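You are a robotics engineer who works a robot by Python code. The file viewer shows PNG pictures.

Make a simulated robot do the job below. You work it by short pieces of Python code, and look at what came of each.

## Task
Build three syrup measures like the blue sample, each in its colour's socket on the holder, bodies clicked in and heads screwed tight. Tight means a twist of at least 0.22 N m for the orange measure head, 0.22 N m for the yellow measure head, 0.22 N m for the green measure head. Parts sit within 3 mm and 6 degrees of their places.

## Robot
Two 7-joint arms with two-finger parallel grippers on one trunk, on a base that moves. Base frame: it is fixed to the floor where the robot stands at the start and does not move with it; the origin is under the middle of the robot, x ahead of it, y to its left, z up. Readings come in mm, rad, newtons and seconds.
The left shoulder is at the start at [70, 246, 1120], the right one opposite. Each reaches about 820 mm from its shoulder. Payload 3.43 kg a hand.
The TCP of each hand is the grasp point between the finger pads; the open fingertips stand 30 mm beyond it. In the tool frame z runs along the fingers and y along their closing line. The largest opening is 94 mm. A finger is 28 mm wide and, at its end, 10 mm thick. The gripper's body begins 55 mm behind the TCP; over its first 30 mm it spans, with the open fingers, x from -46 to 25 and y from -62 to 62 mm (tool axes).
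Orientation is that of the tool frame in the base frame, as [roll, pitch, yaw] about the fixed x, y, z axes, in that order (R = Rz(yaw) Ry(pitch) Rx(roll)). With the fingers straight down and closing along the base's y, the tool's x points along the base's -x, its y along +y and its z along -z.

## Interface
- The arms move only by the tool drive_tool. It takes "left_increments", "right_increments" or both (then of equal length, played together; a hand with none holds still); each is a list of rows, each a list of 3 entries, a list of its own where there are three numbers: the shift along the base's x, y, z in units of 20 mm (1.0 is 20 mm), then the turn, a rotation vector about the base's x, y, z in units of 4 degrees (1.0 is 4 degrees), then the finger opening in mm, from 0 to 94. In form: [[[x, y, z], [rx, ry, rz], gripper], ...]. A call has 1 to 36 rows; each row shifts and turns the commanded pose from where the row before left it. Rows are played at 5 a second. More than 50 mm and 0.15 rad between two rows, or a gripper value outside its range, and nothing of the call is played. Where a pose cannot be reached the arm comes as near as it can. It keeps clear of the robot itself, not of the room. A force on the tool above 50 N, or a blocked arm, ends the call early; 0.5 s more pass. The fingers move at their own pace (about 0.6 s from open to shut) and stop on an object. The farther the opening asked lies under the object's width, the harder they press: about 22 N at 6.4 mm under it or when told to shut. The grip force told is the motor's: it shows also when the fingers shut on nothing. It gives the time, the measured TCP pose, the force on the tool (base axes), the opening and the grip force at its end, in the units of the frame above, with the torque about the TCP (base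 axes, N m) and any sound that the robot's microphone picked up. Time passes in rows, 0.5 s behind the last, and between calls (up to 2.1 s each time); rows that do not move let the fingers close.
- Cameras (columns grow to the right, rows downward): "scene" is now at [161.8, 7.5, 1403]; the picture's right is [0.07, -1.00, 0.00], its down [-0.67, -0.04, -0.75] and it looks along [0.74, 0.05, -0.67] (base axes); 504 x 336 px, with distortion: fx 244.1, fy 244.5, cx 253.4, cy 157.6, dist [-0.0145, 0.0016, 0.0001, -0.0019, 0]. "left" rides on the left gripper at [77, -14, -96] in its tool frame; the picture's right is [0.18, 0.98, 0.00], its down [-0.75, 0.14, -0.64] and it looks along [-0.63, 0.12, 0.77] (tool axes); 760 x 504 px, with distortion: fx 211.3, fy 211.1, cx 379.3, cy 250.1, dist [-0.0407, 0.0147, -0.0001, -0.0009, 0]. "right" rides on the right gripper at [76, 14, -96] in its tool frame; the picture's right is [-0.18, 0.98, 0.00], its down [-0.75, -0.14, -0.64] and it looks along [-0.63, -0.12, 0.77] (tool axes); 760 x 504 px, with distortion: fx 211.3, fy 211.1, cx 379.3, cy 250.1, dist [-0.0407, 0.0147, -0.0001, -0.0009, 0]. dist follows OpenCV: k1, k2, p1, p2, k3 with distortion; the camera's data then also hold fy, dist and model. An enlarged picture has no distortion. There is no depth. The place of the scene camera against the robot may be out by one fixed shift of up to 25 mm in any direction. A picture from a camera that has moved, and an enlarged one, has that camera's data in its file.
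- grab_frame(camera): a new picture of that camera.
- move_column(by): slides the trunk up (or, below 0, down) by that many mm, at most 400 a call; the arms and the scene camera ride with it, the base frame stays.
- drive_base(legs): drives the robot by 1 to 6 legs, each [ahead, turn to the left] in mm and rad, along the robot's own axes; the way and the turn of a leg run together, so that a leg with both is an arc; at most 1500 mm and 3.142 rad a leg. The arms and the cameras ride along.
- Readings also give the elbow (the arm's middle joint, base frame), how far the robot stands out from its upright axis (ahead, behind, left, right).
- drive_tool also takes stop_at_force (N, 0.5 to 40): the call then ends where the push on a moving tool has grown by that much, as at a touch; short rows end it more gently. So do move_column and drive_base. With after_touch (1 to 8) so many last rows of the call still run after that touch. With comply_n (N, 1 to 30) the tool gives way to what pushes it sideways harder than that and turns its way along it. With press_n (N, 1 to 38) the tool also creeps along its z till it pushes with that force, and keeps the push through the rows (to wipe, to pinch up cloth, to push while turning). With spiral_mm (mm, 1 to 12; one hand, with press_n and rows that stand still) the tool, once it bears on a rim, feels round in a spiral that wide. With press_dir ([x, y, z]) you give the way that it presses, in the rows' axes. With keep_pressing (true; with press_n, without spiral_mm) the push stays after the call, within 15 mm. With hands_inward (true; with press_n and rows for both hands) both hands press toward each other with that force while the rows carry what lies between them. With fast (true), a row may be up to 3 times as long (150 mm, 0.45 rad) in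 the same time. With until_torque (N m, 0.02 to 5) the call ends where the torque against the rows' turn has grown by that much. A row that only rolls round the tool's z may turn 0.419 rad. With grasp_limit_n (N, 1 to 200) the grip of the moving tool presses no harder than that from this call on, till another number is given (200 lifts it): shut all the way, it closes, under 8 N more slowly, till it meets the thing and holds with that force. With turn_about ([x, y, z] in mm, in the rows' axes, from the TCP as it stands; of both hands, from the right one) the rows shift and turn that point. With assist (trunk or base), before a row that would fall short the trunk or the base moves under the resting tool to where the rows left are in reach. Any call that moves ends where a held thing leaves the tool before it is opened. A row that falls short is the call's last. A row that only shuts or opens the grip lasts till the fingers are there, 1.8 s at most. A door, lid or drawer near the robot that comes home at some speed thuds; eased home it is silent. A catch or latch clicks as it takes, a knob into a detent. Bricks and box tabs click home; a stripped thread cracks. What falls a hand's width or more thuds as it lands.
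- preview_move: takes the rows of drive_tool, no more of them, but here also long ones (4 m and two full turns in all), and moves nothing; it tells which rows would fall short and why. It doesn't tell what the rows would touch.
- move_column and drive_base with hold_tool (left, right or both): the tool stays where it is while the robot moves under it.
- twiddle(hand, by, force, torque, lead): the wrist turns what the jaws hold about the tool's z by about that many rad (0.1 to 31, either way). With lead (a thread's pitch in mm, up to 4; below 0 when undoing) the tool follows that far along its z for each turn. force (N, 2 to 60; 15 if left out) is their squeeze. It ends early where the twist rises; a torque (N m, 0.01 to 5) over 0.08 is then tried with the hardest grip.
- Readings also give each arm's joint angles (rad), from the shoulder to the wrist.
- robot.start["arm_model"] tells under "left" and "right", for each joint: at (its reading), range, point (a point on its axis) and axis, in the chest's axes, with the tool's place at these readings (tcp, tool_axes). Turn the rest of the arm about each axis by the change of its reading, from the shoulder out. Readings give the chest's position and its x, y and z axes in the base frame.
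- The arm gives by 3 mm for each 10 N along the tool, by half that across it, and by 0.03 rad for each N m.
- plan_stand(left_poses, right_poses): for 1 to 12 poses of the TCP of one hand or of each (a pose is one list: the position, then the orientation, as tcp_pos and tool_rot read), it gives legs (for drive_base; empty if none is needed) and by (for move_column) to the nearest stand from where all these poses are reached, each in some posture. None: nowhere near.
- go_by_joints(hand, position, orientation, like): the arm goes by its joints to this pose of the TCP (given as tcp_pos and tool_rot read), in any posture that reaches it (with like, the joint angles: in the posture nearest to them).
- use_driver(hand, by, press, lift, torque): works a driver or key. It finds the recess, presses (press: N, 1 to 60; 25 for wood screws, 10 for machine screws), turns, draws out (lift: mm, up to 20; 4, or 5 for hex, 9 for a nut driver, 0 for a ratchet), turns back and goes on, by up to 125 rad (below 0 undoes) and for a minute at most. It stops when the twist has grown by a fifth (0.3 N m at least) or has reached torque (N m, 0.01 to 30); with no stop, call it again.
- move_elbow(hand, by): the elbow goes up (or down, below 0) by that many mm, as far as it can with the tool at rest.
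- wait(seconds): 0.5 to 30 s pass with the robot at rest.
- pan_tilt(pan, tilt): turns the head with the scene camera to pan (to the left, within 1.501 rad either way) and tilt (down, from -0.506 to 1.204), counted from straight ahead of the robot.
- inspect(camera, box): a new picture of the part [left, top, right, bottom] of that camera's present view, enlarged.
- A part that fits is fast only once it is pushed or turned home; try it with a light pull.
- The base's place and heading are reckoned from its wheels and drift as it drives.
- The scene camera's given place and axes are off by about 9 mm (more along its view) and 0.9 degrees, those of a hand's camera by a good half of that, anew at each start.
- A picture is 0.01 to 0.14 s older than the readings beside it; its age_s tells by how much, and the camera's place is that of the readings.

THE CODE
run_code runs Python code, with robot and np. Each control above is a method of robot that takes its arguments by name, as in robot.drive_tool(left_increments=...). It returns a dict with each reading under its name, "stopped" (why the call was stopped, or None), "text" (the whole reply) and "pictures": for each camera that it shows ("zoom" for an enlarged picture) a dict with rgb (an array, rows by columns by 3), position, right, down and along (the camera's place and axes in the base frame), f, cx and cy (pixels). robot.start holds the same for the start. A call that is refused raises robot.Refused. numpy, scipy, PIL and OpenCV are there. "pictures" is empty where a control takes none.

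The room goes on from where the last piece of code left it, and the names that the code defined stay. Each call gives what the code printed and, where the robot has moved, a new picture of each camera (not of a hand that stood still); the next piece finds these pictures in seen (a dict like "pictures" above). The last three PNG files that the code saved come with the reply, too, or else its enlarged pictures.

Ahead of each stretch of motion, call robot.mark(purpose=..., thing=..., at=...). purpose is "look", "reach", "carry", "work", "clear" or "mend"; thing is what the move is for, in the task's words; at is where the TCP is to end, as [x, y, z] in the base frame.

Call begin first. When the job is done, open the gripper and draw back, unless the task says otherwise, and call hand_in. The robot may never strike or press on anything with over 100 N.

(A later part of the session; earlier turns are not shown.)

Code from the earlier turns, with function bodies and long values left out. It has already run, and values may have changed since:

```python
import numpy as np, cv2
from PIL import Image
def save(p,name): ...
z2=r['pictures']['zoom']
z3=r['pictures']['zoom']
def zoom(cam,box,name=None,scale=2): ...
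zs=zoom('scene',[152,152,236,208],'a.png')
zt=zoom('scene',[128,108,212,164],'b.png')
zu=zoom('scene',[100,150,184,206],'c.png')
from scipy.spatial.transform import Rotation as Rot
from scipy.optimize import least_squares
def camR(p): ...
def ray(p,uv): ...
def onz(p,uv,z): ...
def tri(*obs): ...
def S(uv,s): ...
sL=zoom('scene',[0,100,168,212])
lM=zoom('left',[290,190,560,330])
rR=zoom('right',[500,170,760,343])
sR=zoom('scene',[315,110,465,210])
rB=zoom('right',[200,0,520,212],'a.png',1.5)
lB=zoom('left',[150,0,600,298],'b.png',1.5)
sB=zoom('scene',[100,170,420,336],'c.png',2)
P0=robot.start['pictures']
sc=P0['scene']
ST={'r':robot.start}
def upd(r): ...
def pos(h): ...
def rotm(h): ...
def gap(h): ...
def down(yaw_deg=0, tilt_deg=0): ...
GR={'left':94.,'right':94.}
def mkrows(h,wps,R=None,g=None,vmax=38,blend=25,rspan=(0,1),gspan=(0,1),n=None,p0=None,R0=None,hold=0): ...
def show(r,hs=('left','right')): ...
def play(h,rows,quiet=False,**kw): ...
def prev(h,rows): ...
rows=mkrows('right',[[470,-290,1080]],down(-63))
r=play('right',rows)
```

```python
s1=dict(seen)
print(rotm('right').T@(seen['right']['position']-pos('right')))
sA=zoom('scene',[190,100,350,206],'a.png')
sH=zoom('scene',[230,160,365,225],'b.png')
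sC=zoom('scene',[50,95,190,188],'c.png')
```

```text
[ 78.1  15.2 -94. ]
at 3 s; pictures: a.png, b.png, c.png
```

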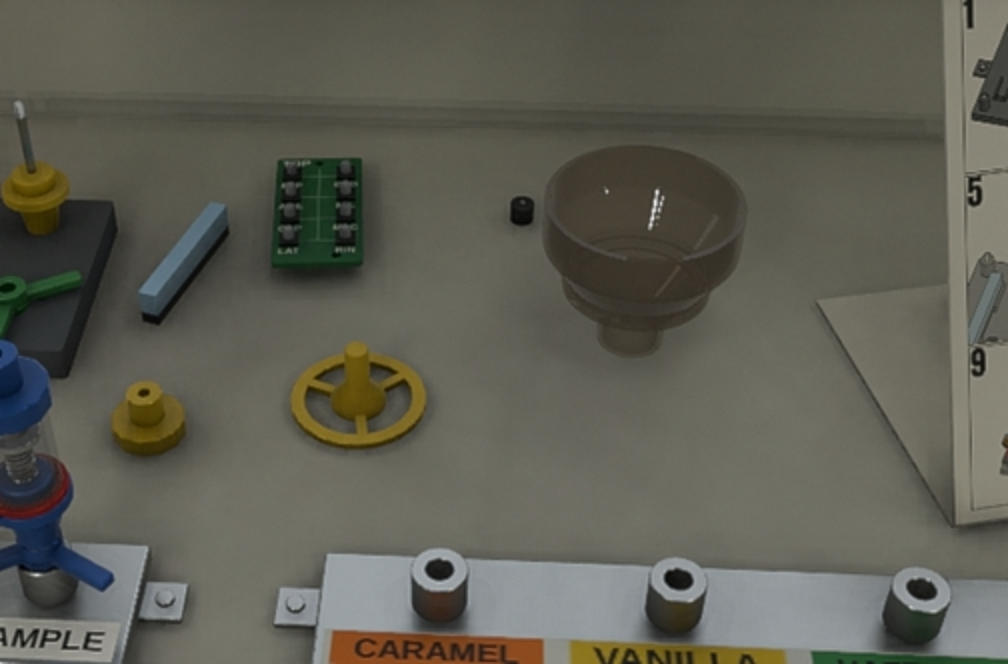

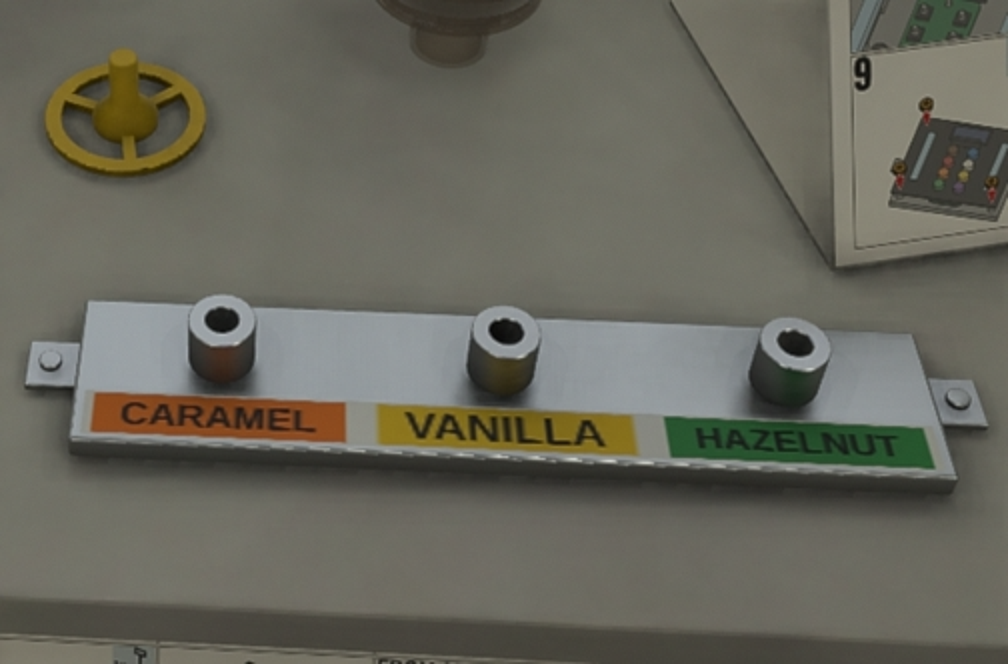

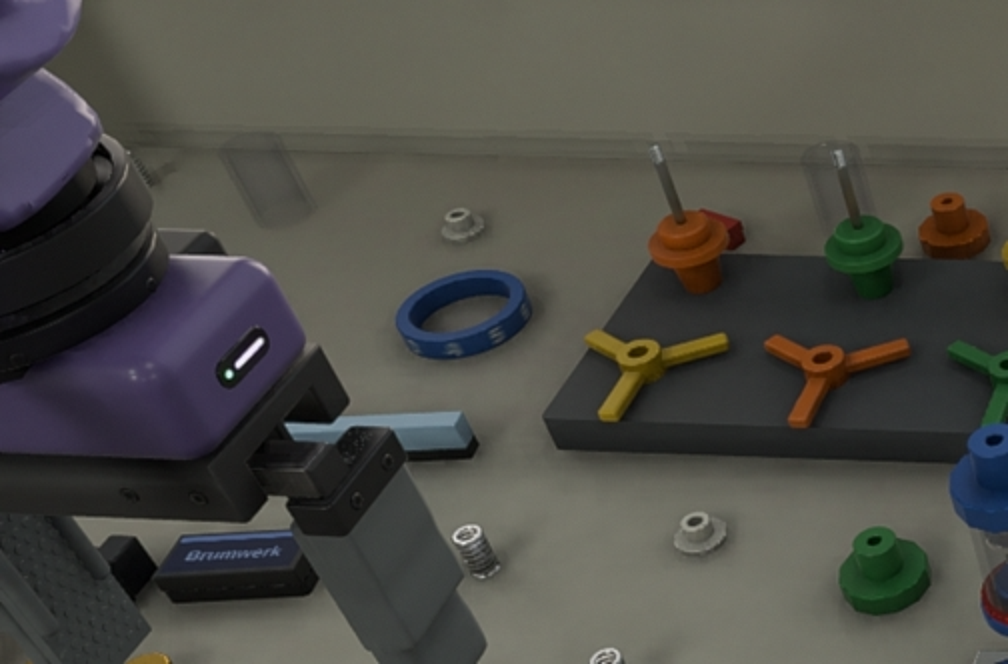

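```python
z=zoom('scene',[0,115,84,171],'a.png')
z=zoom('left',[510,230,760,396],'b.png',1.5)
z=zoom('right',[330,150,560,303],'c.png',1.5)
```

```text
at 3 s; pictures: a.png, b.png, c.png
```

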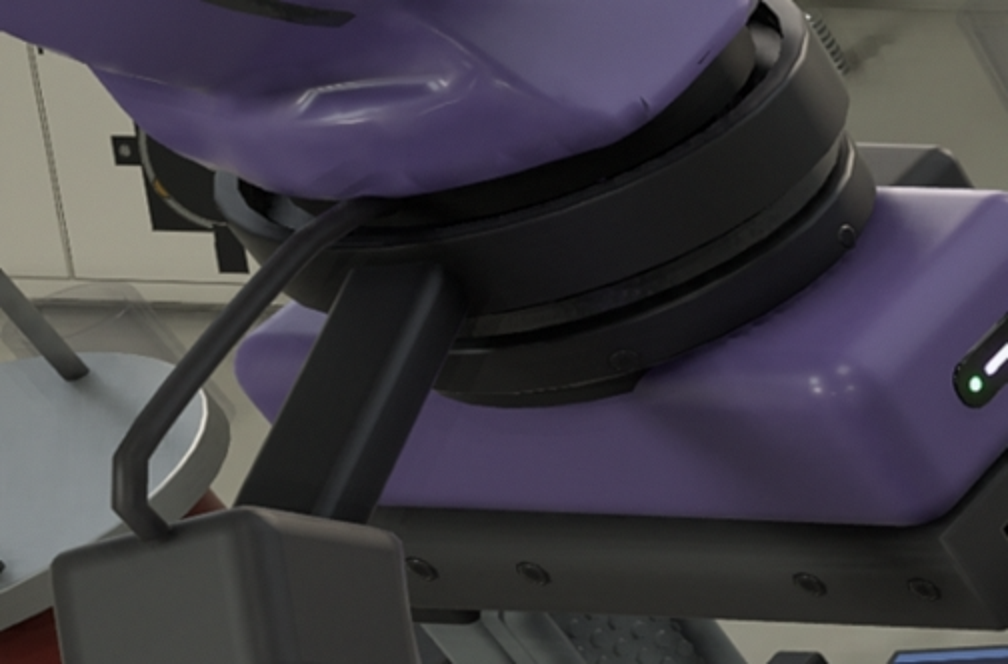

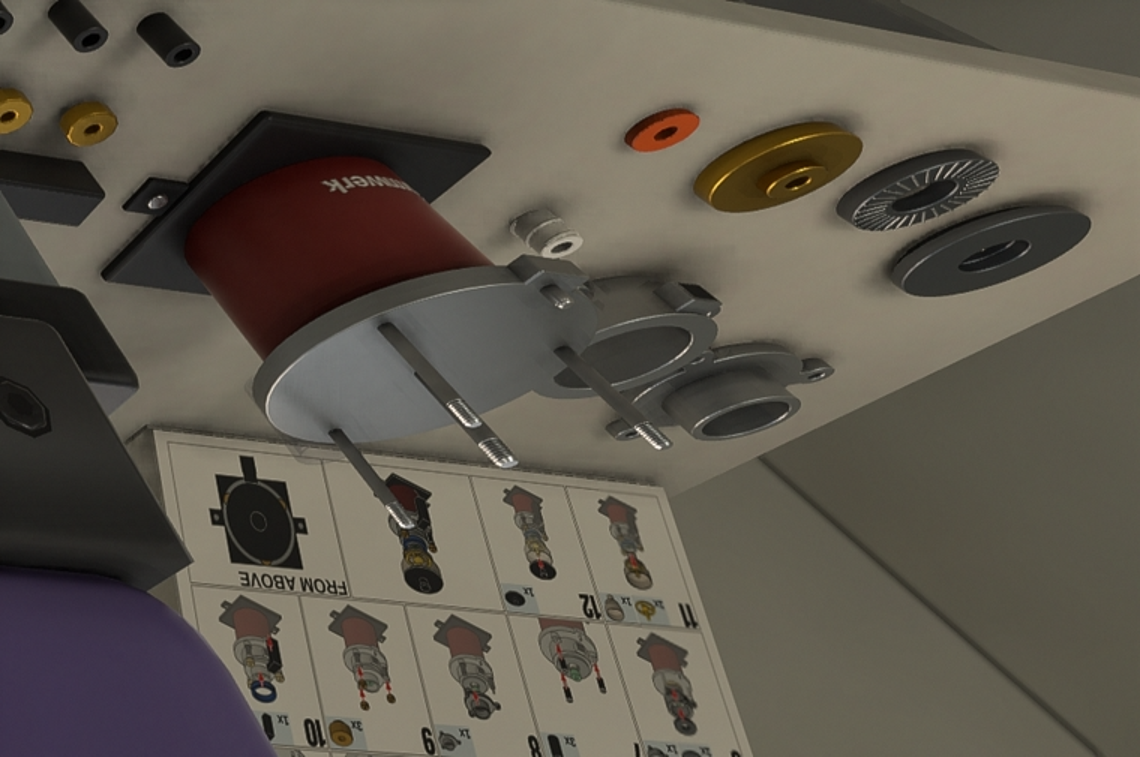

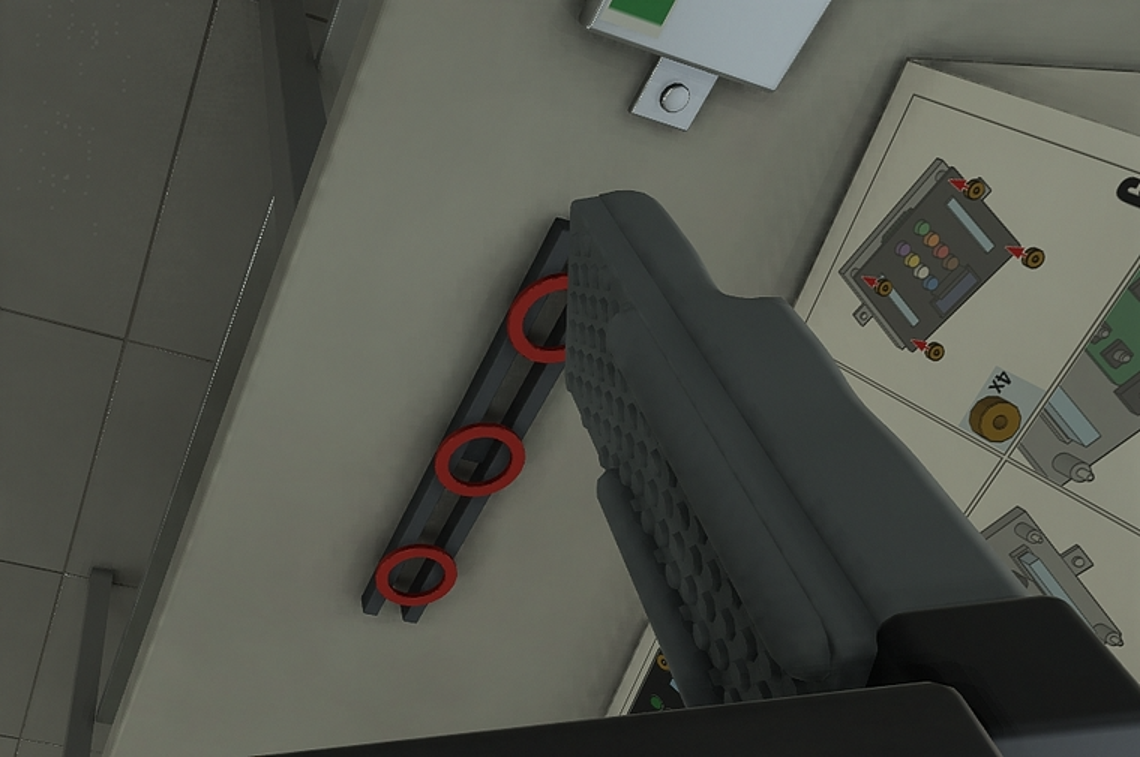

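```python
za=zoom('scene',[0,115,84,171]); zb=zoom('left',[510,230,760,396]); zc=zoom('right',[330,150,560,303])
print('tube3',tri((za,S((80,318),2)),(zb,S((325,445),1.5))), onz(za,S((80,318),2),855))
print('stud',tri((za,S((76,374),2)),(zb,S((333,432),1.5))))
print('studs top',[onz(zb,S(uv,1.5),960) for uv in [(408,523),(505,464),(662,444)]], 'base',[onz(zb,S(uv,1.5),890) for uv in [(333,432),(385,328),(562,350)]])
print('sheet grinder',onz(zb,S((153,430),1.5),795),onz(zb,S((665,487),1.5),795))
print('sheet panel',onz(zc,S((908,60),1.5),795),onz(sc,(341,181),795),onz(sc,(454,166),795))
print('rings',[onz(zc,S(uv,1.5),808) for uv in [(480,460),(417,575)]])
AM=robot.start['arm_model']
def fk(h,q):
    m=AM[h]; T=np.eye(4); pts=[]
    for i in range(7):
        a=np.array(m['axis'][i]);a/=np.linalg.norm(a);p=np.array(m['point'][i])
        pts.append(T[:3,:3]@p+T[:3,3])
        R=Rot.from_rotvec(a*(q[i]-m['at'][i])).as_matrix();Ti=np.eye(4);Ti[:3,:3]=R;Ti[:3,3]=p-R@p;T=T@Ti
    return T[:3,:3]@np.array(m['tcp'])+T[:3,3],T[:3,:3]@np.array(m['tool_axes']).T,pts
def ik(h,p,R,q0):
    lo,hi=np.array(AM[h]['range']).T
    def f(q):
        pp,RR,_=fk(h,q); return np.r_[pp-p,Rot.from_matrix(RR@R.T).as_rotvec()*300,(q-q0)*.3]
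    s=least_squares(f,np.clip(q0,lo+.06,hi-.06),bounds=(lo+.05,hi-.05)); return s.x,np.linalg.norm(s.fun[:6])
def Rz(d): return Rot.from_euler('z',d,degrees=True).as_matrix()
def chk(stand,h,p,yaw,tilt=0,cz=1120):
    Rb=Rz(stand[2]); pl=Rb.T@(np.array(p,float)-[stand[0],stand[1],cz])
    q,e=ik(h,pl,Rb.T@down(yaw,tilt),np.array(AM[h]['at'])); 
    sh=np.array(AM[h]['point'][1]); return 'd %.0f err %.1f q %s'%(np.linalg.norm((pl-sh)[:2]),e,np.round(q,2).tolist())
print(fk('right',r['right_joint angles'])[0]+r['chest position'])
A=(260,105,-27)
for n,p,y in [('trigY',(840,478,850),0),('bodyO',(910,472,890),0),('tube',(1000,420,870),0),('headO',(993,353,830),0),('sockG',(637,-228,860),0),('sockG',(637,-228,990),-60),('sockO',(637,7,860),0),('disc2',(644,499,826),0),('spr1',(639,410,826),0)]: print(n,chk(A,'left',p,y))
for n,p,y in [('ring3',(640,-545,830),-90),('ring1',(640,-390,830),-90),('sockO',(637,7,900),-90),('sockO',(637,7,990),0),('sockG',(637,-228,990),0)]: print(n,chk(A,'right',p,y))
```

```text
tube3 (array([799.4, 956.3, 855.3]), [1.2, 1.2]) [800.6 956.  855. ]
stud (array([725.6, 860.7, 898.7]), [0.1, 0.1])
studs top [array([698.8, 822.2, 960. ]), array([649.7, 818.8, 960. ]), array([626.2, 864.2, 960. ])] base [array([737.4, 878.8, 890. ]), array([656. , 832.9, 890. ]), array([655.6, 927.7, 890. ])]
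sheet grinder [888.3 948.4 795. ] [ 889.5 1383.3  795. ]
sheet panel [ 709.3 -256.6  795. ] [ 741.5 -251.6  795. ] [ 843. -681.  795.]
rings [array([ 633.1, -457.5,  808. ]), array([ 634. , -533.3,  808. ])]
[ 470.4 -291.4 1080.5]
trigY d 446 err 0.0 q [2.44, 0.5, -0.76, 1.72, 0.5, -0.73, -0.46]
bodyO d 509 err 0.0 q [2.36, 0.49, -0.71, 1.43, 0.54, -0.99, -0.26]
tube d 580 err 0.0 q [2.02, 0.51, -0.51, 0.94, 0.63, -1.23, -0.01]
headO d 562 err 0.0 q [1.96, 0.38, -0.47, 1.04, 0.66, -1.1, 0.02]
sockG d 559 err 0.0 q [1.95, -0.35, 0.79, 1.1, -0.39, -1.23, 1.87]
sockG d 559 err 0.0 q [2.27, -0.35, 0.79, 1.11, -0.02, -1.43, 0.77]
sockO d 350 err 0.0 q [2.64, -0.35, 0.38, 2.13, 0.37, -0.5, 0.87]
disc2 d 294 err 0.0 q [2.89, 0.58, -1.17, 2.3, 0.17, -0.25, -0.81]
spr1 d 236 err 7.5 q [1.96, -0.17, -0.96, 2.46, 2.02, -1.11, -1.45]
ring3 d 586 err 0.0 q [1.85, 0.4, 0.2, 0.84, -0.02, -1.22, 1.29]
ring1 d 494 err 0.0 q [2.16, 0.13, 0.06, 1.47, 0.02, -0.82, 1.39]
sockO d 453 err 0.0 q [2.48, -0.35, 0.76, 1.72, -0.11, -0.87, 2.39]
sockO d 453 err 0.0 q [2.62, -0.23, 0.85, 1.7, -0.0, -1.12, 0.86]
sockG d 434 err 0.0 q [2.54, 0.25, 0.55, 1.79, -0.27, -1.17, 0.55]
at 3 s; pictures: 033_zoom.png, 034_zoom.png, 035_zoom.png
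```

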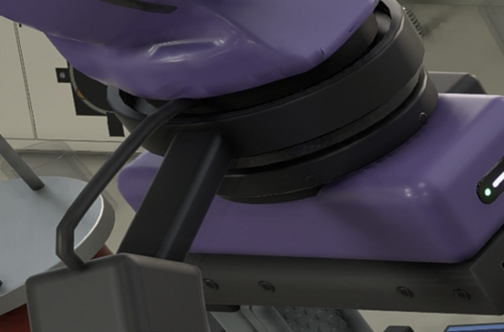

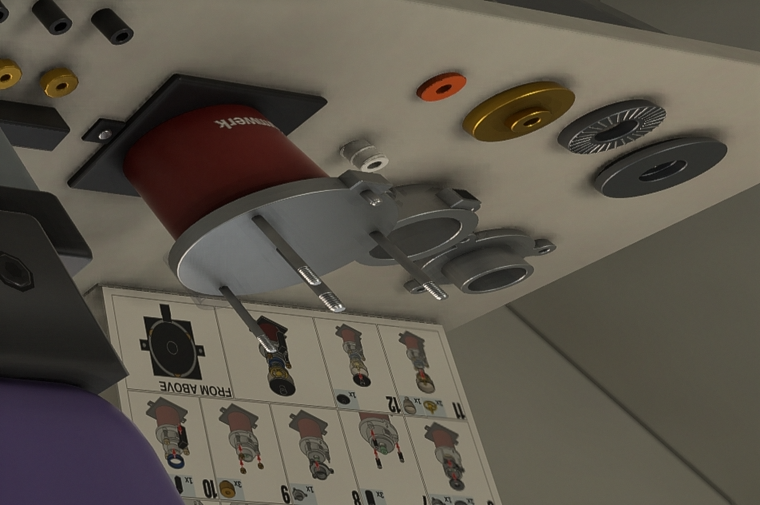

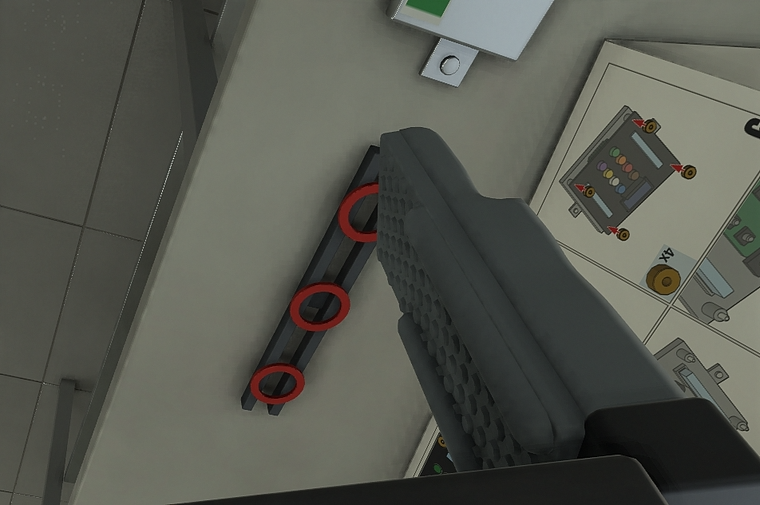

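```python
def sim(legs,x0):
    x,y,h=x0; tr=[]
    for L,a in legs:
        for i in range(40):
            x+=L/40*np.cos(h+a/80);y+=L/40*np.sin(h+a/80);h+=a/40;tr.append((x,y,h))
    return np.array(tr)
x0=ST['r']['robot x, y, heading']
tg=np.array([262,75,np.radians(-24)])
def lg(v): return [[v[0],v[1]],[v[2],0],[v[3],v[4]]]
s=least_squares(lambda v: np.r_[(sim(lg(v),x0)[-1]-tg)*[1,1,300],(v[0]-60)*.1,(v[3]-90)*.1],[60,.4,130,90,-.8])
legs=[[float(a),float(b)] for a,b in lg(s.x)]; print(np.round(legs,3).tolist(), sim(legs,x0)[::12])
robot.mark(purpose='reach',thing='green trigger',at=[830,220,1049])
r=upd(robot.drive_base(legs=legs)); show(r); print(r['robot x, y, heading'],r['stands out'],r['chest position'])
```

```text
[[60.0, 0.461], [128.619, 0.0], [90.0, -0.881]] [[  3.4   2.1   0. ]
 [ 21.3   3.6   0.2]
 [ 38.9   7.5   0.3]
 [ 55.7  13.8   0.4]
 [ 85.7  28.7   0.5]
 [120.2  45.9   0.5]
 [154.8  63.1   0.5]
 [185.2  77.6   0.4]
 [211.5  83.4   0.1]
 [238.4  82.2  -0.2]]
left p [ 831.8  211.6 1049.5] e [0.03, -0.06, -24.33] F [-0.2, -0.2, -0.4] T [0.02, -0.02, -0.01] gap 93.8 0.0 q [2.81, -0.11, -0.41, 1.85, 0.6, -1.22, -0.16]
right p [ 571.6 -386.1 1078.6] e [0.21, -0.17, -87.58] F [-1.1, -0.6, -0.2] T [0.0, 0.04, -0.02] gap 94.1 0.1 q [2.83, 0.69, 0.38, 1.83, -0.31, -1.57, 2.04]
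t 8.0 stopped None {}
[258.0, 70.6, -0.425] [532.0, 272.0, 426.0, 500.0] [262.6, 71.9, 1120.3]
at 8 s; pictures: scene, right, left
```

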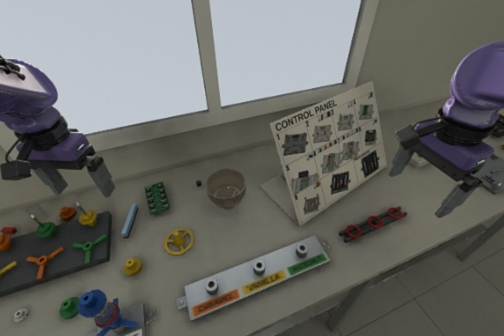

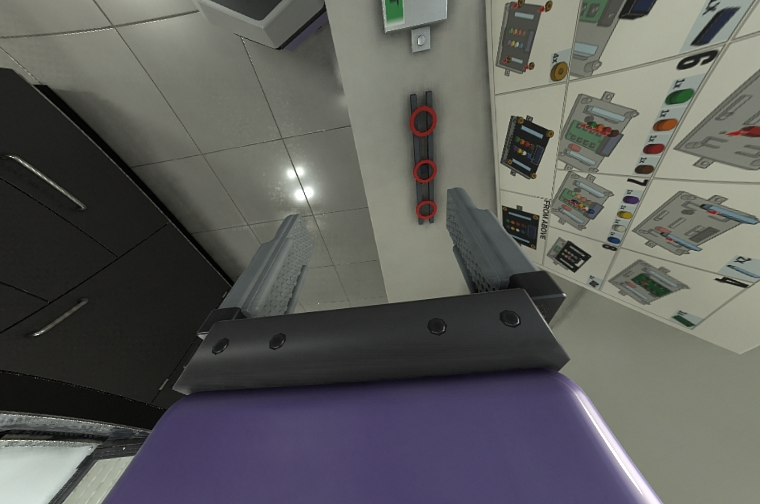

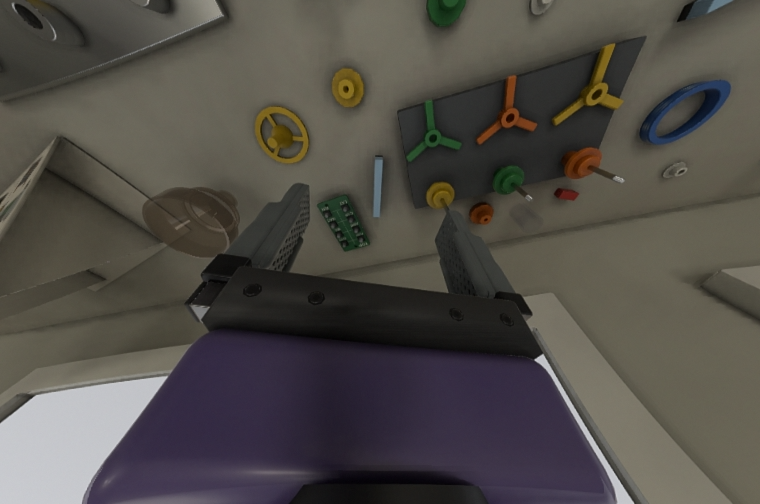

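```python
s2=dict(seen)
robot.mark(purpose='look',thing='blue sample and holder',at=pos('left').tolist())
r=upd(robot.pan_tilt(pan=0.68,tilt=1.02))
def proj(p,X):
    c=camR(p).T@(np.array(X,float)-p['position']); 
    if 'dist' in p:
        K=np.array([[p['f'],0,p['cx']],[0,p['fy'],p['cy']],[0,0,1]])
        return cv2.projectPoints(c.reshape(1,3),np.zeros(3),np.zeros(3),K,np.array(p['dist']))[0].ravel()
    return np.array([p['cx']+p['f']*c[0]/c[2],p['cy']+p['f']*c[1]/c[2]])
def zat(cam,X,w=None,name=None,scale=2):
    p=robot.grab_frame(camera=cam)['pictures'][cam]; H,W=p['rgb'].shape[:2]
    w=w or W/6; h=w*H/W; u,v=proj(p,X)
    u=np.clip(u,w/2,W-w/2);v=np.clip(v,h/2,H-h/2)
    return zoom(cam,[float(u-w/2),float(v-h/2),float(u+w/2),float(v+h/2)],name,scale)
sS2=zat('scene',[650,215,880],name='a.png')
lT=zat('left',[850,330,830],w=150,name='b.png',scale=1.5)
lT2=zat('left',[880,470,850],w=150,name='c.png',scale=1.5)
```

```text
at 9 s; pictures: scene, a.png, b.png, c.png
```

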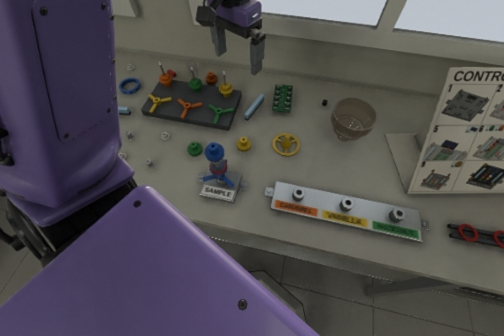

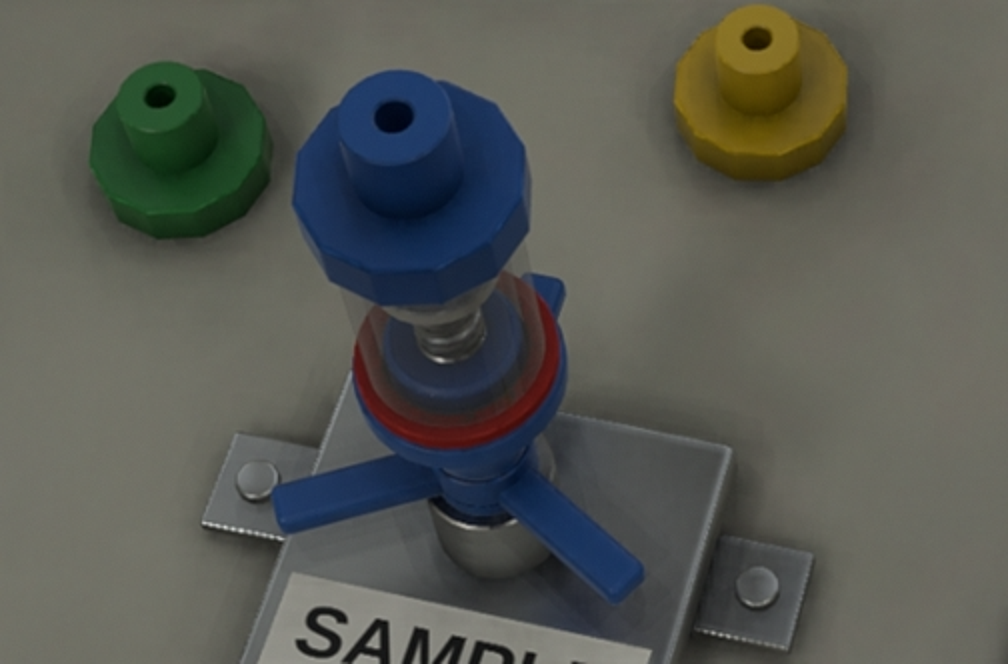

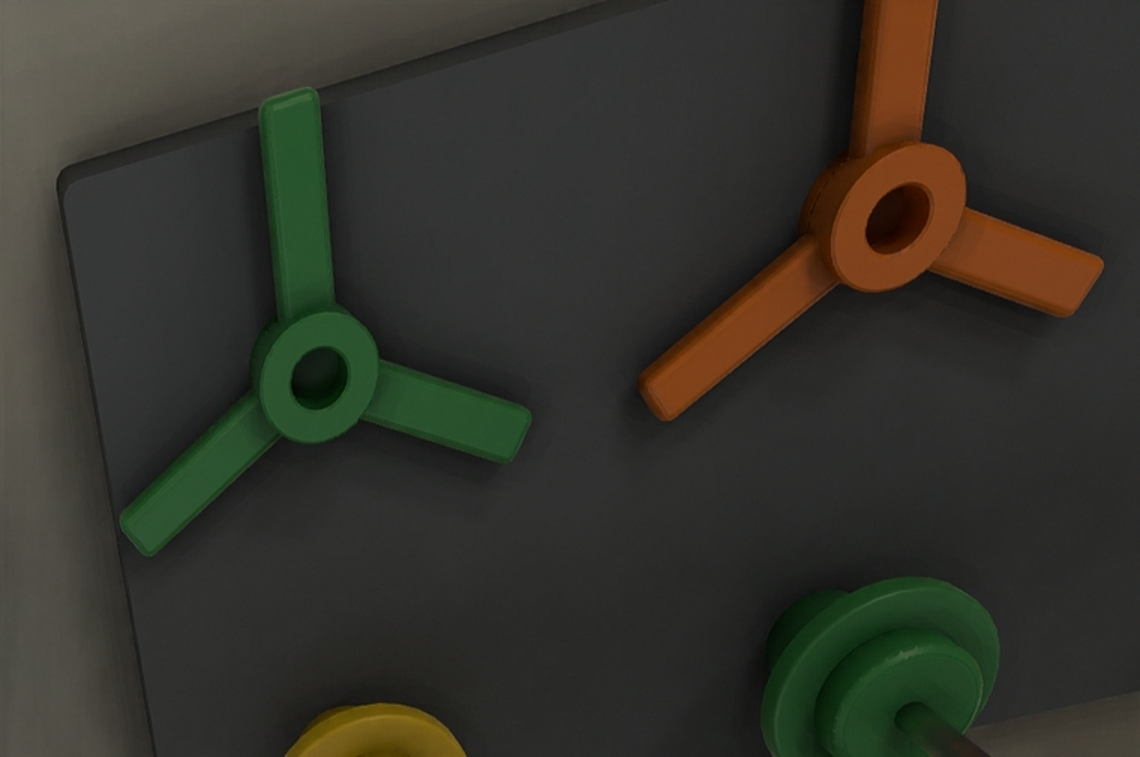

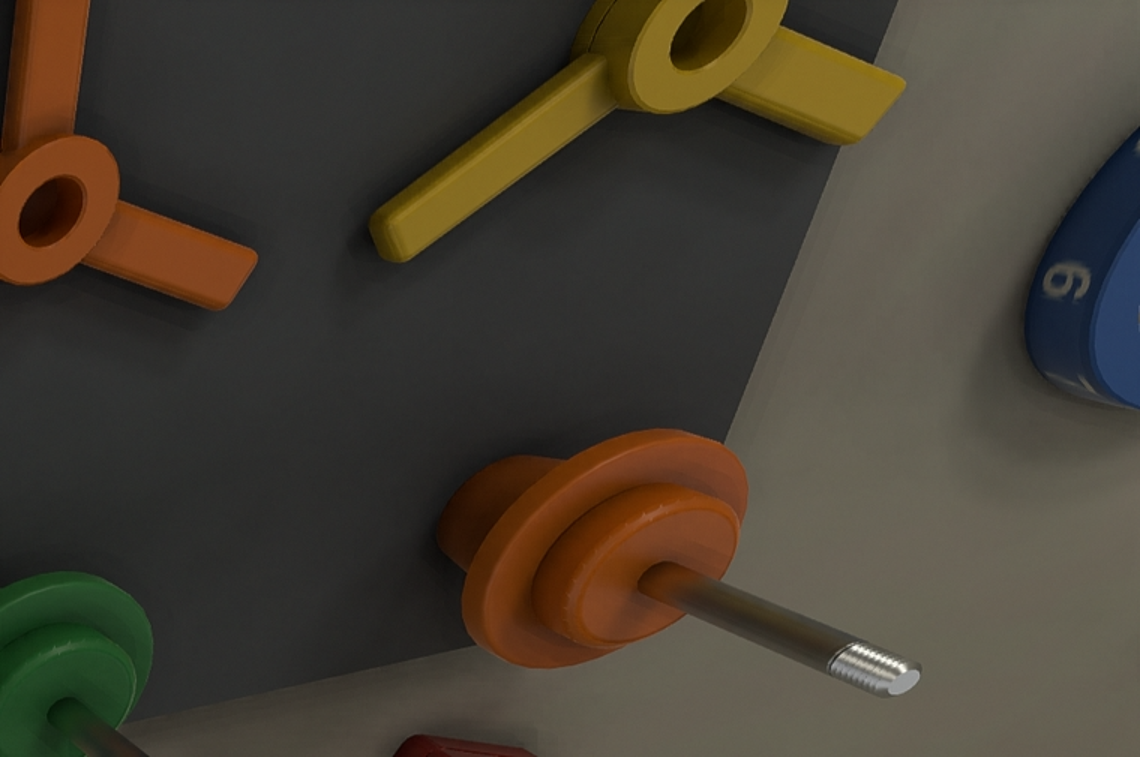

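```python
def T2W(h,v): return pos(h)+rotm(h)@np.array(v,float)
def overlay(p,pts,name,scale=1.5,lines=(),base=None):
    im=cv2.resize(p['rgb'],None,fx=scale,fy=scale,interpolation=cv2.INTER_CUBIC)
    f=lambda X: tuple(np.round(((proj(p,X)+.5)*scale-.5)*8).astype(int).tolist())
    for X in pts: cv2.circle(im,f(X),24,(255,0,255),1,cv2.LINE_AA,3)
    for ln in lines:
        for a,b in zip(ln[:-1],ln[1:]): cv2.line(im,f(a),f(b),(0,255,255),1,cv2.LINE_AA,3)
    Image.fromarray(im).save(name)
fL={}
for sgn,nm in((1,'a.png'),(-1,'b.png')):
    z=zat('left',T2W('left',[0,47*sgn,5]),w=190); fL[sgn]=z
    overlay(z,[T2W('left',[x,47*sgn,zz]) for x in(-14,14) for zz in(30,0)],nm)
print(rotm('left').T@(z['position']-pos('left')))
```

```text
[ 76.4 -13.9 -98.5]
at 9 s; pictures: a.png, b.png
```

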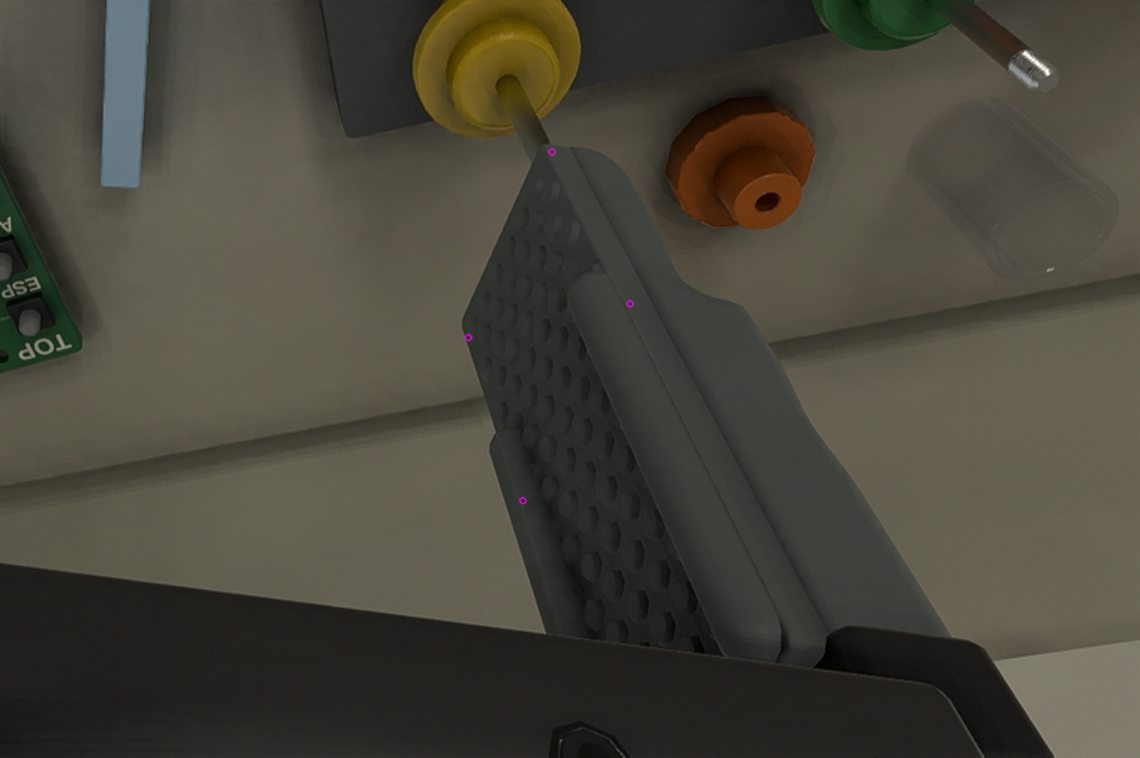

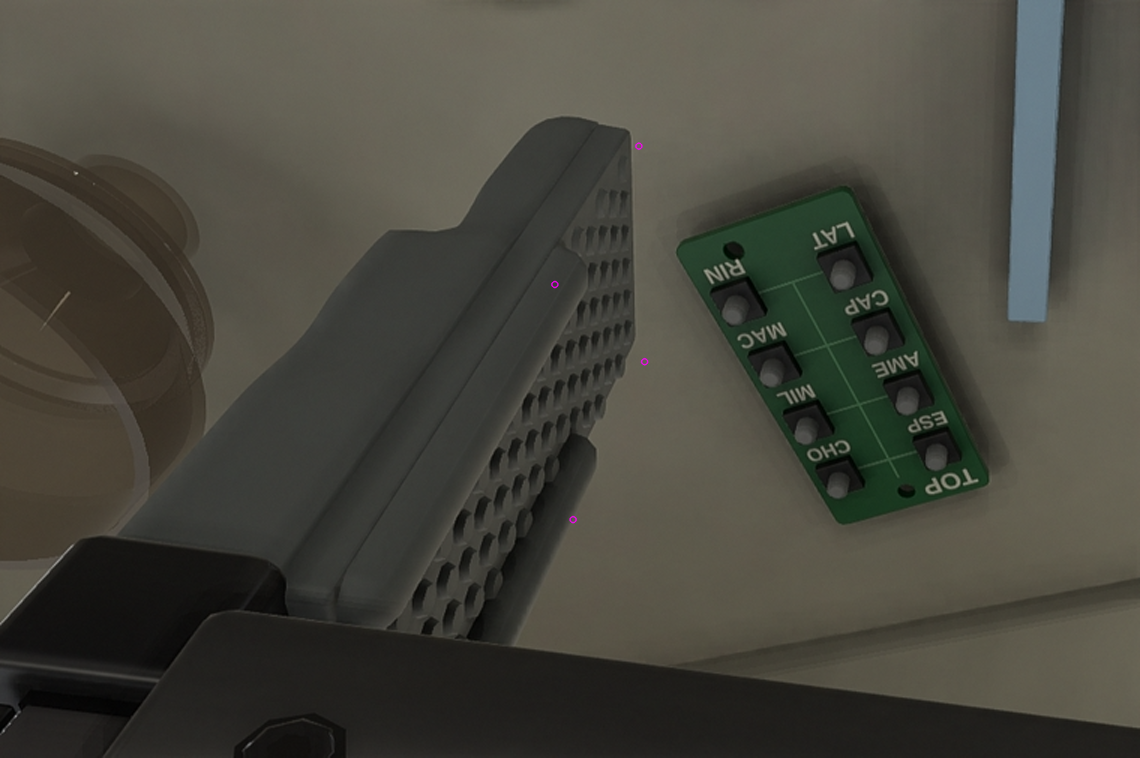

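```python
from scipy.ndimage import map_coordinates, gaussian_filter, gaussian_filter1d
CAL={'left':np.zeros(6),'right':np.zeros(6),'scene':np.zeros(6)}
def corr(p,cal=None):
    # picture with the calibrated camera pose
    c=CAL[p['cam']] if cal is None else cal
    q=dict(p); R0=p['R0']; R=R0@Rot.from_rotvec(c[3:]/1000).as_matrix()
    q['position']=p['p0']+R0@c[:3]; q['right'],q['down'],q['along']=R.T; return q
STAND=1
def tag(p,cam,stand=None):
    p=dict(p); p['cam']=cam; p['R0']=camR(p); p['p0']=np.array(p['position'],float); p['stand']=STAND if stand is None else stand
    if cam!='scene': p['tcp']=pos(cam); p['tR']=rotm(cam)
    return corr(p)
def projN(p,X):
    c=(np.asarray(X,float)-p['position'])@camR(p)
    return np.stack([p['cx']+p['f']*c[...,0]/c[...,2],p['cy']+p['f']*c[...,1]/c[...,2]],-1)
def Z(cam,X,w=None,name=None,scale=1.5):
    p=tag(robot.grab_frame(camera=cam)['pictures'][cam],cam); H,W=p['rgb'].shape[:2]
    w=w or W/6; h=w*H/W; u,v=proj(p,X)
    u=np.clip(u,w/2,W-w/2);v=np.clip(v,h/2,H-h/2)
    return tag(zoom(cam,[float(u-w/2),float(v-h/2),float(u+w/2),float(v+h/2)],name,scale),cam)
def samp(p,X):
    uv=projN(p,X); im=p['rgb'].astype(np.float32)
    return np.stack([map_coordinates(im[...,k],[uv[...,1],uv[...,0]],order=1,cval=np.nan) for k in range(3)],-1)
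def rect(p,X,half=30,n=380):
    # top view on the plane z=X[2]; picture up = +x, left = +y
    g=np.linspace(half,-half,n); xx,yy=np.meshgrid(g,g,indexing='ij')
    return np.nan_to_num(samp(p,np.stack([X[0]+xx,X[1]+yy,0*xx+X[2]],-1))).astype(np.uint8)
def fitc(p,X,r,search=4,rtol=.12,pol=0,arc=None,fixr=False,band=.6):
    # circle on the plane z=X[2]; pol=+1: brighter outside, -1: darker outside, 0: any; arc=(a0,a1) degrees in world
    X=np.array(X,float); th=np.radians(np.linspace(*(arc or (0,357)),120)); U=np.stack([np.cos(th),np.sin(th),0*th],1)
    pix=np.linalg.norm(X-p['position'])/p['f']; res=max(pix*.6,.05); half=r*(1+rtol)+search+2; n=int(2*half/res)|1
    g=np.linspace(-half,half,n); res=g[1]-g[0]; xx,yy=np.meshgrid(g,g,indexing='ij')
    I=samp(p,np.stack([X[0]+xx,X[1]+yy,0*xx+X[2]],-1)); I=np.log(I+25); bad=np.isnan(I[...,0]); I[bad]=np.nanmean(I)
    sg=1.5; gx=gaussian_filter(I,(sg,sg,0),order=(1,0,0)); gy=gaussian_filter(I,(sg,sg,0),order=(0,1,0))
    bad=cv2.dilate(bad.astype(np.uint8),np.ones((9,9)))>0; gx[bad]=0; gy[bad]=0
    def resp(Pt,Uu):
        ij=[(Pt[...,0]+half)/res,(Pt[...,1]+half)/res]
        d=np.stack([map_coordinates(gx[...,k],ij,order=1)*Uu[...,0]+map_coordinates(gy[...,k],ij,order=1)*Uu[...,1] for k in range(3)],-1)
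        return np.linalg.norm(d,axis=-1)/1.73 if pol==0 else np.maximum(pol*d.mean(-1),0)
    st=max(res*1.5,search/14); o=np.arange(-search,search+1e-6,st); ox,oy=[a.ravel() for a in np.meshgrid(o,o)]
    best=(-1,)
    for rr in ([r] if fixr else np.arange(r*(1-rtol),r*(1+rtol),max(st*.7,r*rtol/8))):
        Pt=np.stack([ox,oy],1)[:,None,:]+rr*U[None,::2,:2]
        sc_=np.sqrt(resp(Pt,U[None,::2,:])).mean(1); k=sc_.argmax()
        if sc_[k]>best[0]: best=(sc_[k],ox[k],oy[k],rr)
    v=np.array(best[1:])
    for it in range(3):
        b=max(band/(1+it*.5),2.5*res); dr=np.linspace(-b,b,41)
        Pt=v[:2]+(v[2]+dr)[None,:,None]*U[:,None,:2]; Rr=resp(Pt,U[:,None,:]); k=Rr.argmax(1); w=Rr.max(1)
        ok=(k>0)&(k<40)&(w>.3*np.median(w)); E=Pt[np.arange(len(k)),k][ok]
        if ok.sum()<10: break
        s=least_squares(lambda a:np.linalg.norm(E-a[:2],axis=1)-(r if fixr else a[2]),v,loss='cauchy',f_scale=res*.7); v=s.x
    d=np.abs(s.fun); C=X+[v[0],v[1],0]
    return dict(X=C,r=v[2],inl=float((d<1.2*res+.03).sum()/120),p=p,E=E+X[:2],rho=v[2]/(p['position'][2]-X[2]),n=(p['R0'] if False else camR(p)).T@(C-p['position']))
def sheet(fs,name='a.png',n=250,cols=4,k=1.9):
    ims=[]
    for lab,f in fs:
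        half=f['r']*k+1; im=rect(f['p'],f['X'],half,n); im=np.clip(im*min(2.,200/max(np.percentile(im,98),1)),0,255).astype(np.uint8).copy()
        sc_=(n-1)/2/half
        for a in np.radians(np.arange(0,360,10)):
            cv2.circle(im,(int(round(((n-1)/2-f['r']*sc_*np.sin(a))*8)),int(round(((n-1)/2-f['r']*sc_*np.cos(a))*8))),5,(255,0,255),-1,cv2.LINE_AA,3)
        cv2.putText(im,'%s r%.2f %.2f'%(lab,f['r'],f['inl']),(2,12),0,.42,(0,255,255),1,cv2.LINE_AA); ims.append(im)
    cols=min(cols,len(ims))
    while len(ims)%cols: ims.append(np.zeros_like(ims[0]))
    Image.fromarray(np.vstack([np.hstack(ims[i:i+cols]) for i in range(0,len(ims),cols)])).save(name)
OBS=[]
def add(name,f,ring=None,w=1.): OBS.append(dict(name=name,cam=f['p']['cam'],stand=f['p']['stand'],p0=f['p']['p0'],R0=f['p']['R0'],n=f['n']/np.linalg.norm(f['n']),rho=f.get('rho'),ring=ring,w=w,f=f['p']['f']))
def pick(p,uv,s=1.5):
    o,d=ray(p,S(uv,s)); return dict(p=p,n=camR(p).T@d)
L2=tag(robot.grab_frame(camera='left')['pictures']['left'],'left'); R2=tag(robot.grab_frame(camera='right')['pictures']['right'],'right'); C2=tag(robot.grab_frame(camera='scene')['pictures']['scene'],'scene')
fs=[]
for nm,uv,z,r_ in [('trigG',(433,138),828,4.7),('trigO',(510,117),828,4.7),('trigY',(596,95),828,4.7),('headY',(346,89),823,2.6),('headO',(481,216),823,2.6),('disc3',(679,172),805,3.3),('sockO',(20,19),828,6)]:
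    X=onz(L2,uv,z); f=fitc(Z('left',X),X,r_,pol=1,rtol=.25); fs.append(('L '+nm,f)); print(nm,f['X'],round(f['r'],2))
for nm,uv,z,r_ in [('trigG',(217,110),828,4.7),('trigO',(185,105),828,4.7),('trigY',(156,100),828,4.7),('headY',(243,139),823,2.6),('headG',(193,144),823,2.6),('headO',(210,74),823,2.6),('disc1',(165,134),805,3.3),('sockO',(298,191),828,6),('sockY',(347,202),828,6),('sockG',(399,213),828,6)]:
    X=onz(C2,uv,z); f=fitc(Z('scene',X),X,r_,pol=1,rtol=.25,search=6); fs.append(('S '+nm,f)); print(nm,f['X'],round(f['r'],2))
sheet(fs,n=190,cols=6); FS2=fs
```

```text
trigG [838.8 286.3 828. ] 5.3
trigO [837.8 387.7 828. ] 5.26
trigY [836.6 489.3 828. ] 5.26
headY [758.1 191.1 823. ] 2.9
headO [991.1 359.2 823. ] 1.91
disc3 [992.3 682.6 805. ] 3.61
sockO [ 633.  -114.4  828. ] 6.6
trigG [849.1 298.4 828. ] 5.03
trigO [846.1 398.6 828. ] 4.98
trigY [843.2 498.2 828. ] 5.03
headY [769.7 199.3 823. ] 3.34
headG [719.3 328.2 823. ] 3.26
headO [1004.   380.8  823. ] 3.17
disc1 [743.  431.3 805. ] 3.53
sockO [649.8  25.7 828. ] 7.14
sockY [652.9 -91.6 828. ] 7.07
sockG [ 655.9 -209.   828. ] 7.13
at 9 s; pictures: a.png
```

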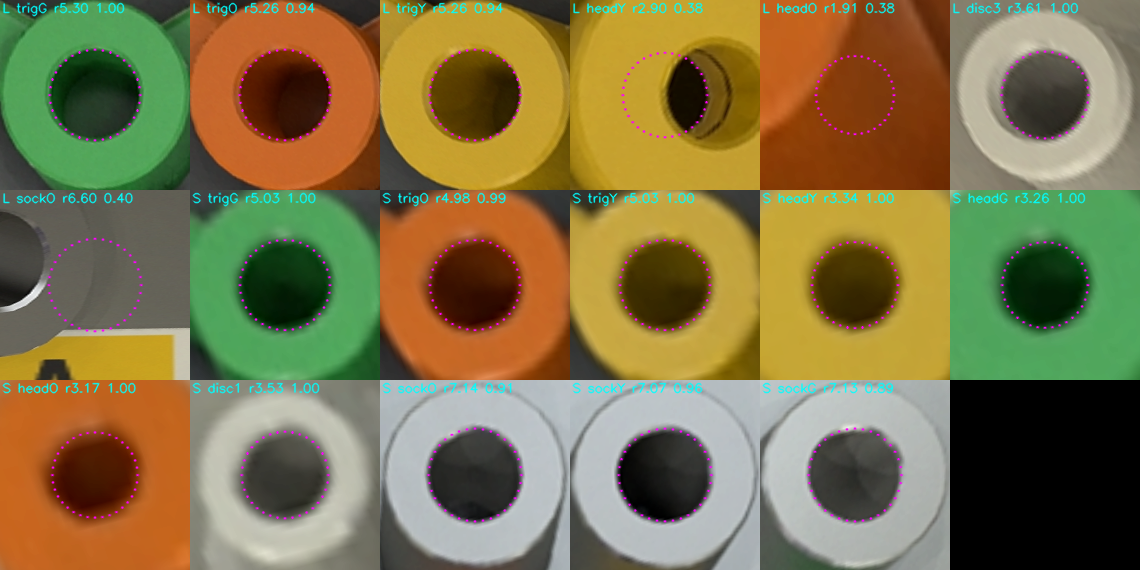

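```python
for lab,f in FS2:
    if f['inl']>.8: add(lab[2:],f)
fs=[]
def go(nm,p,X,r_,**kw):
    f=fitc(p,X,r_,**kw); fs.append((p['cam'][0]+str(p['stand'])+' '+nm,f)); return f
for nm,X,r_ in [('headY',(758,186,823),3.3),('headO',(994,366,823),3.3),('sockY',(637,-101,828),7.1)]:
    go(nm,Z('left',X),X,r_,pol=1,search=7)
X=onz(L2,(141,-5),828)
X=onz(R2,(421,40),801); go('boltR',Z('right',X),X,4.2,search=3,rtol=.2)
X=onz(C2,(425,223),801); go('boltR',Z('scene',X),X,4.2,search=4,rtol=.2)
X=onz(C2,(269,191),801); go('boltL',Z('scene',X),X,4.2,search=4,rtol=.2)
for nm,uv in [('ring1',(423,121)),('ring2',(425,171)),('ring3',(426,210))]:
    X=onz(R2,uv,808); go(nm,Z('right',X),X,15,search=3,rtol=.15)
X=onz(C2,(468,233),808); go('ring1',Z('scene',X),X,15,search=4,rtol=.15)
T0={k:tag(v,{'s':'scene','l':'left','r':'right'}[c],0) for k,v,c in [('zs',zs,'s'),('zt',zt,'s'),('zu',zu,'s'),('z2',z2,'r'),('z3',z3,'l'),('lM',lM,'l'),('rR',rR,'r'),('sR',sR,'s'),('sH',sH,'s'),('zc',zc,'r'),('sC',sC,'s')]}
for nm,k,uv,s_,z,r_,pol in [('sockO','z2',(547,238),1,828,7.1,1),('sockY','z2',(319,268),1,828,7.1,1),('sockG','z2',(103,297),1,828,7.1,1),('boltL','z2',(682,177),1,801,4.2,0),
  ('sockO','z3',(307,198),1,828,7.1,1),('sockY','z3',(149,174),1,828,7.1,1),('boltL','z3',(421,194),1,801,4.2,0),
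  ('sockO','sH',(222,320),2,828,7.1,1),('sockY','sH',(506,331),2,828,7.1,1),('sockG','sH',(795,343),2,828,7.1,1),
  ('trigY','zt',(129,429),2,828,5,1),('trigO','zt',(437,438),2,828,5,1),('trigG','zt',(750,447),2,828,5,1),('headG','zs',(239,222),2,823,3.3,1),('headY','zs',(724,126),2,823,3.3,1),
  ('headG','lM',(181,402),1.5,823,3.3,1),('disc1','lM',(368,437),1.5,805,3.5,1),('disc2','lM',(573,333),1.5,805,3.5,1),
  ('disc1','rR',(318,428),1.5,805,3.5,1),('disc2','rR',(578,278),1.5,805,3.5,1),('disc3','rR',(549,624),1.5,805,3.5,1),('trigY','rR',(389,553),1.5,828,5,1),
  ('boltR','zc',(676,98),1.5,801,4.2,0),('ring2','zc',(480,460),1.5,808,15,0),('ring3','zc',(417,575),1.5,808,15,0),('disc1','zu',(558,212),2,805,3.5,1)]:
    p=T0[k]; go(nm,p,onz(p,S(uv,s_),z),r_,pol=pol,search=2,rtol=.15)
for i,(lab,f) in enumerate(fs): print(i,lab,f['X'],round(f['r'],2),round(f['inl'],2))
sheet(fs,n=150,cols=8)
```

```text
0 l1 headY [757.9 187.4 823. ] 3.6 0.85
1 l1 headO [997.7 369.1 823. ] 3.37 0.98
2 l1 sockY [ 636.7 -100.3  828. ] 6.86 0.97
3 r1 boltR [ 641.  -278.1  801. ] 4.52 0.76
4 s1 boltR [ 656.4 -281.8  801. ] 4.82 0.79
5 s1 boltL [645.7  98.2 801. ] 5.07 0.81
6 r1 ring1 [ 640.8 -369.5  808. ] 14.4 0.92
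7 r1 ring2 [ 642.6 -446.4  808. ] 14.39 0.99
8 r1 ring3 [ 644.6 -523.   808. ] 14.36 0.99
9 s1 ring1 [ 658.6 -374.4  808. ] 14.34 1.0
10 r0 sockO [638.6   6.3 828. ] 7.16 0.87
11 r0 sockY [ 638.6 -111.5  828. ] 7.05 0.88
12 r0 sockG [ 638.7 -229.6  828. ] 6.93 0.9
13 r0 boltL [635.   79.1 801. ] 4.27 0.8
14 l0 sockO [635.2   6.8 828. ] 6.5 1.0
15 l0 sockY [ 634.7 -108.   828. ] 6.27 1.0
16 l0 boltL [633.7  81.  801. ] 3.99 0.89
17 s0 sockO [652.  20. 828.] 6.69 0.99
18 s0 sockY [653.5 -96.8 828. ] 6.6 1.0
19 s0 sockG [ 655.  -213.9  828. ] 6.67 1.0
20 s0 trigY [850.7 487.5 828. ] 4.83 1.0
21 s0 trigO [852.4 388.  828. ] 4.86 1.0
22 s0 trigG [853.9 288.2 828. ] 4.88 1.0
23 s0 headG [724.7 320.2 823. ] 3.12 1.0
24 s0 headY [773.2 190.7 823. ] 3.21 1.0
25 l0 headG [713.8 307.9 823. ] 3.18 1.0
26 l0 disc1 [741.  411.1 805. ] 3.45 1.0
27 l0 disc2 [646.2 500.6 805. ] 3.5 1.0
28 r0 disc1 [741.4 411.9 805. ] 3.34 1.0
29 r0 disc2 [646.7 502.3 805. ] 3.31 1.0
30 r0 disc3 [996.7 661.4 805. ] 2.97 1.0
31 r0 trigY [844.1 476.2 828. ] 4.71 1.0
32 r0 boltR [ 632.7 -290.7  801. ] 4.98 0.69
33 r0 ring2 [ 633.7 -458.7  808. ] 14.27 1.0
34 r0 ring3 [ 634.2 -535.2  808. ] 14.21 1.0
35 s0 disc1 [750.  422.9 805. ] 3.41 1.0
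at 9 s; pictures: a.png
```

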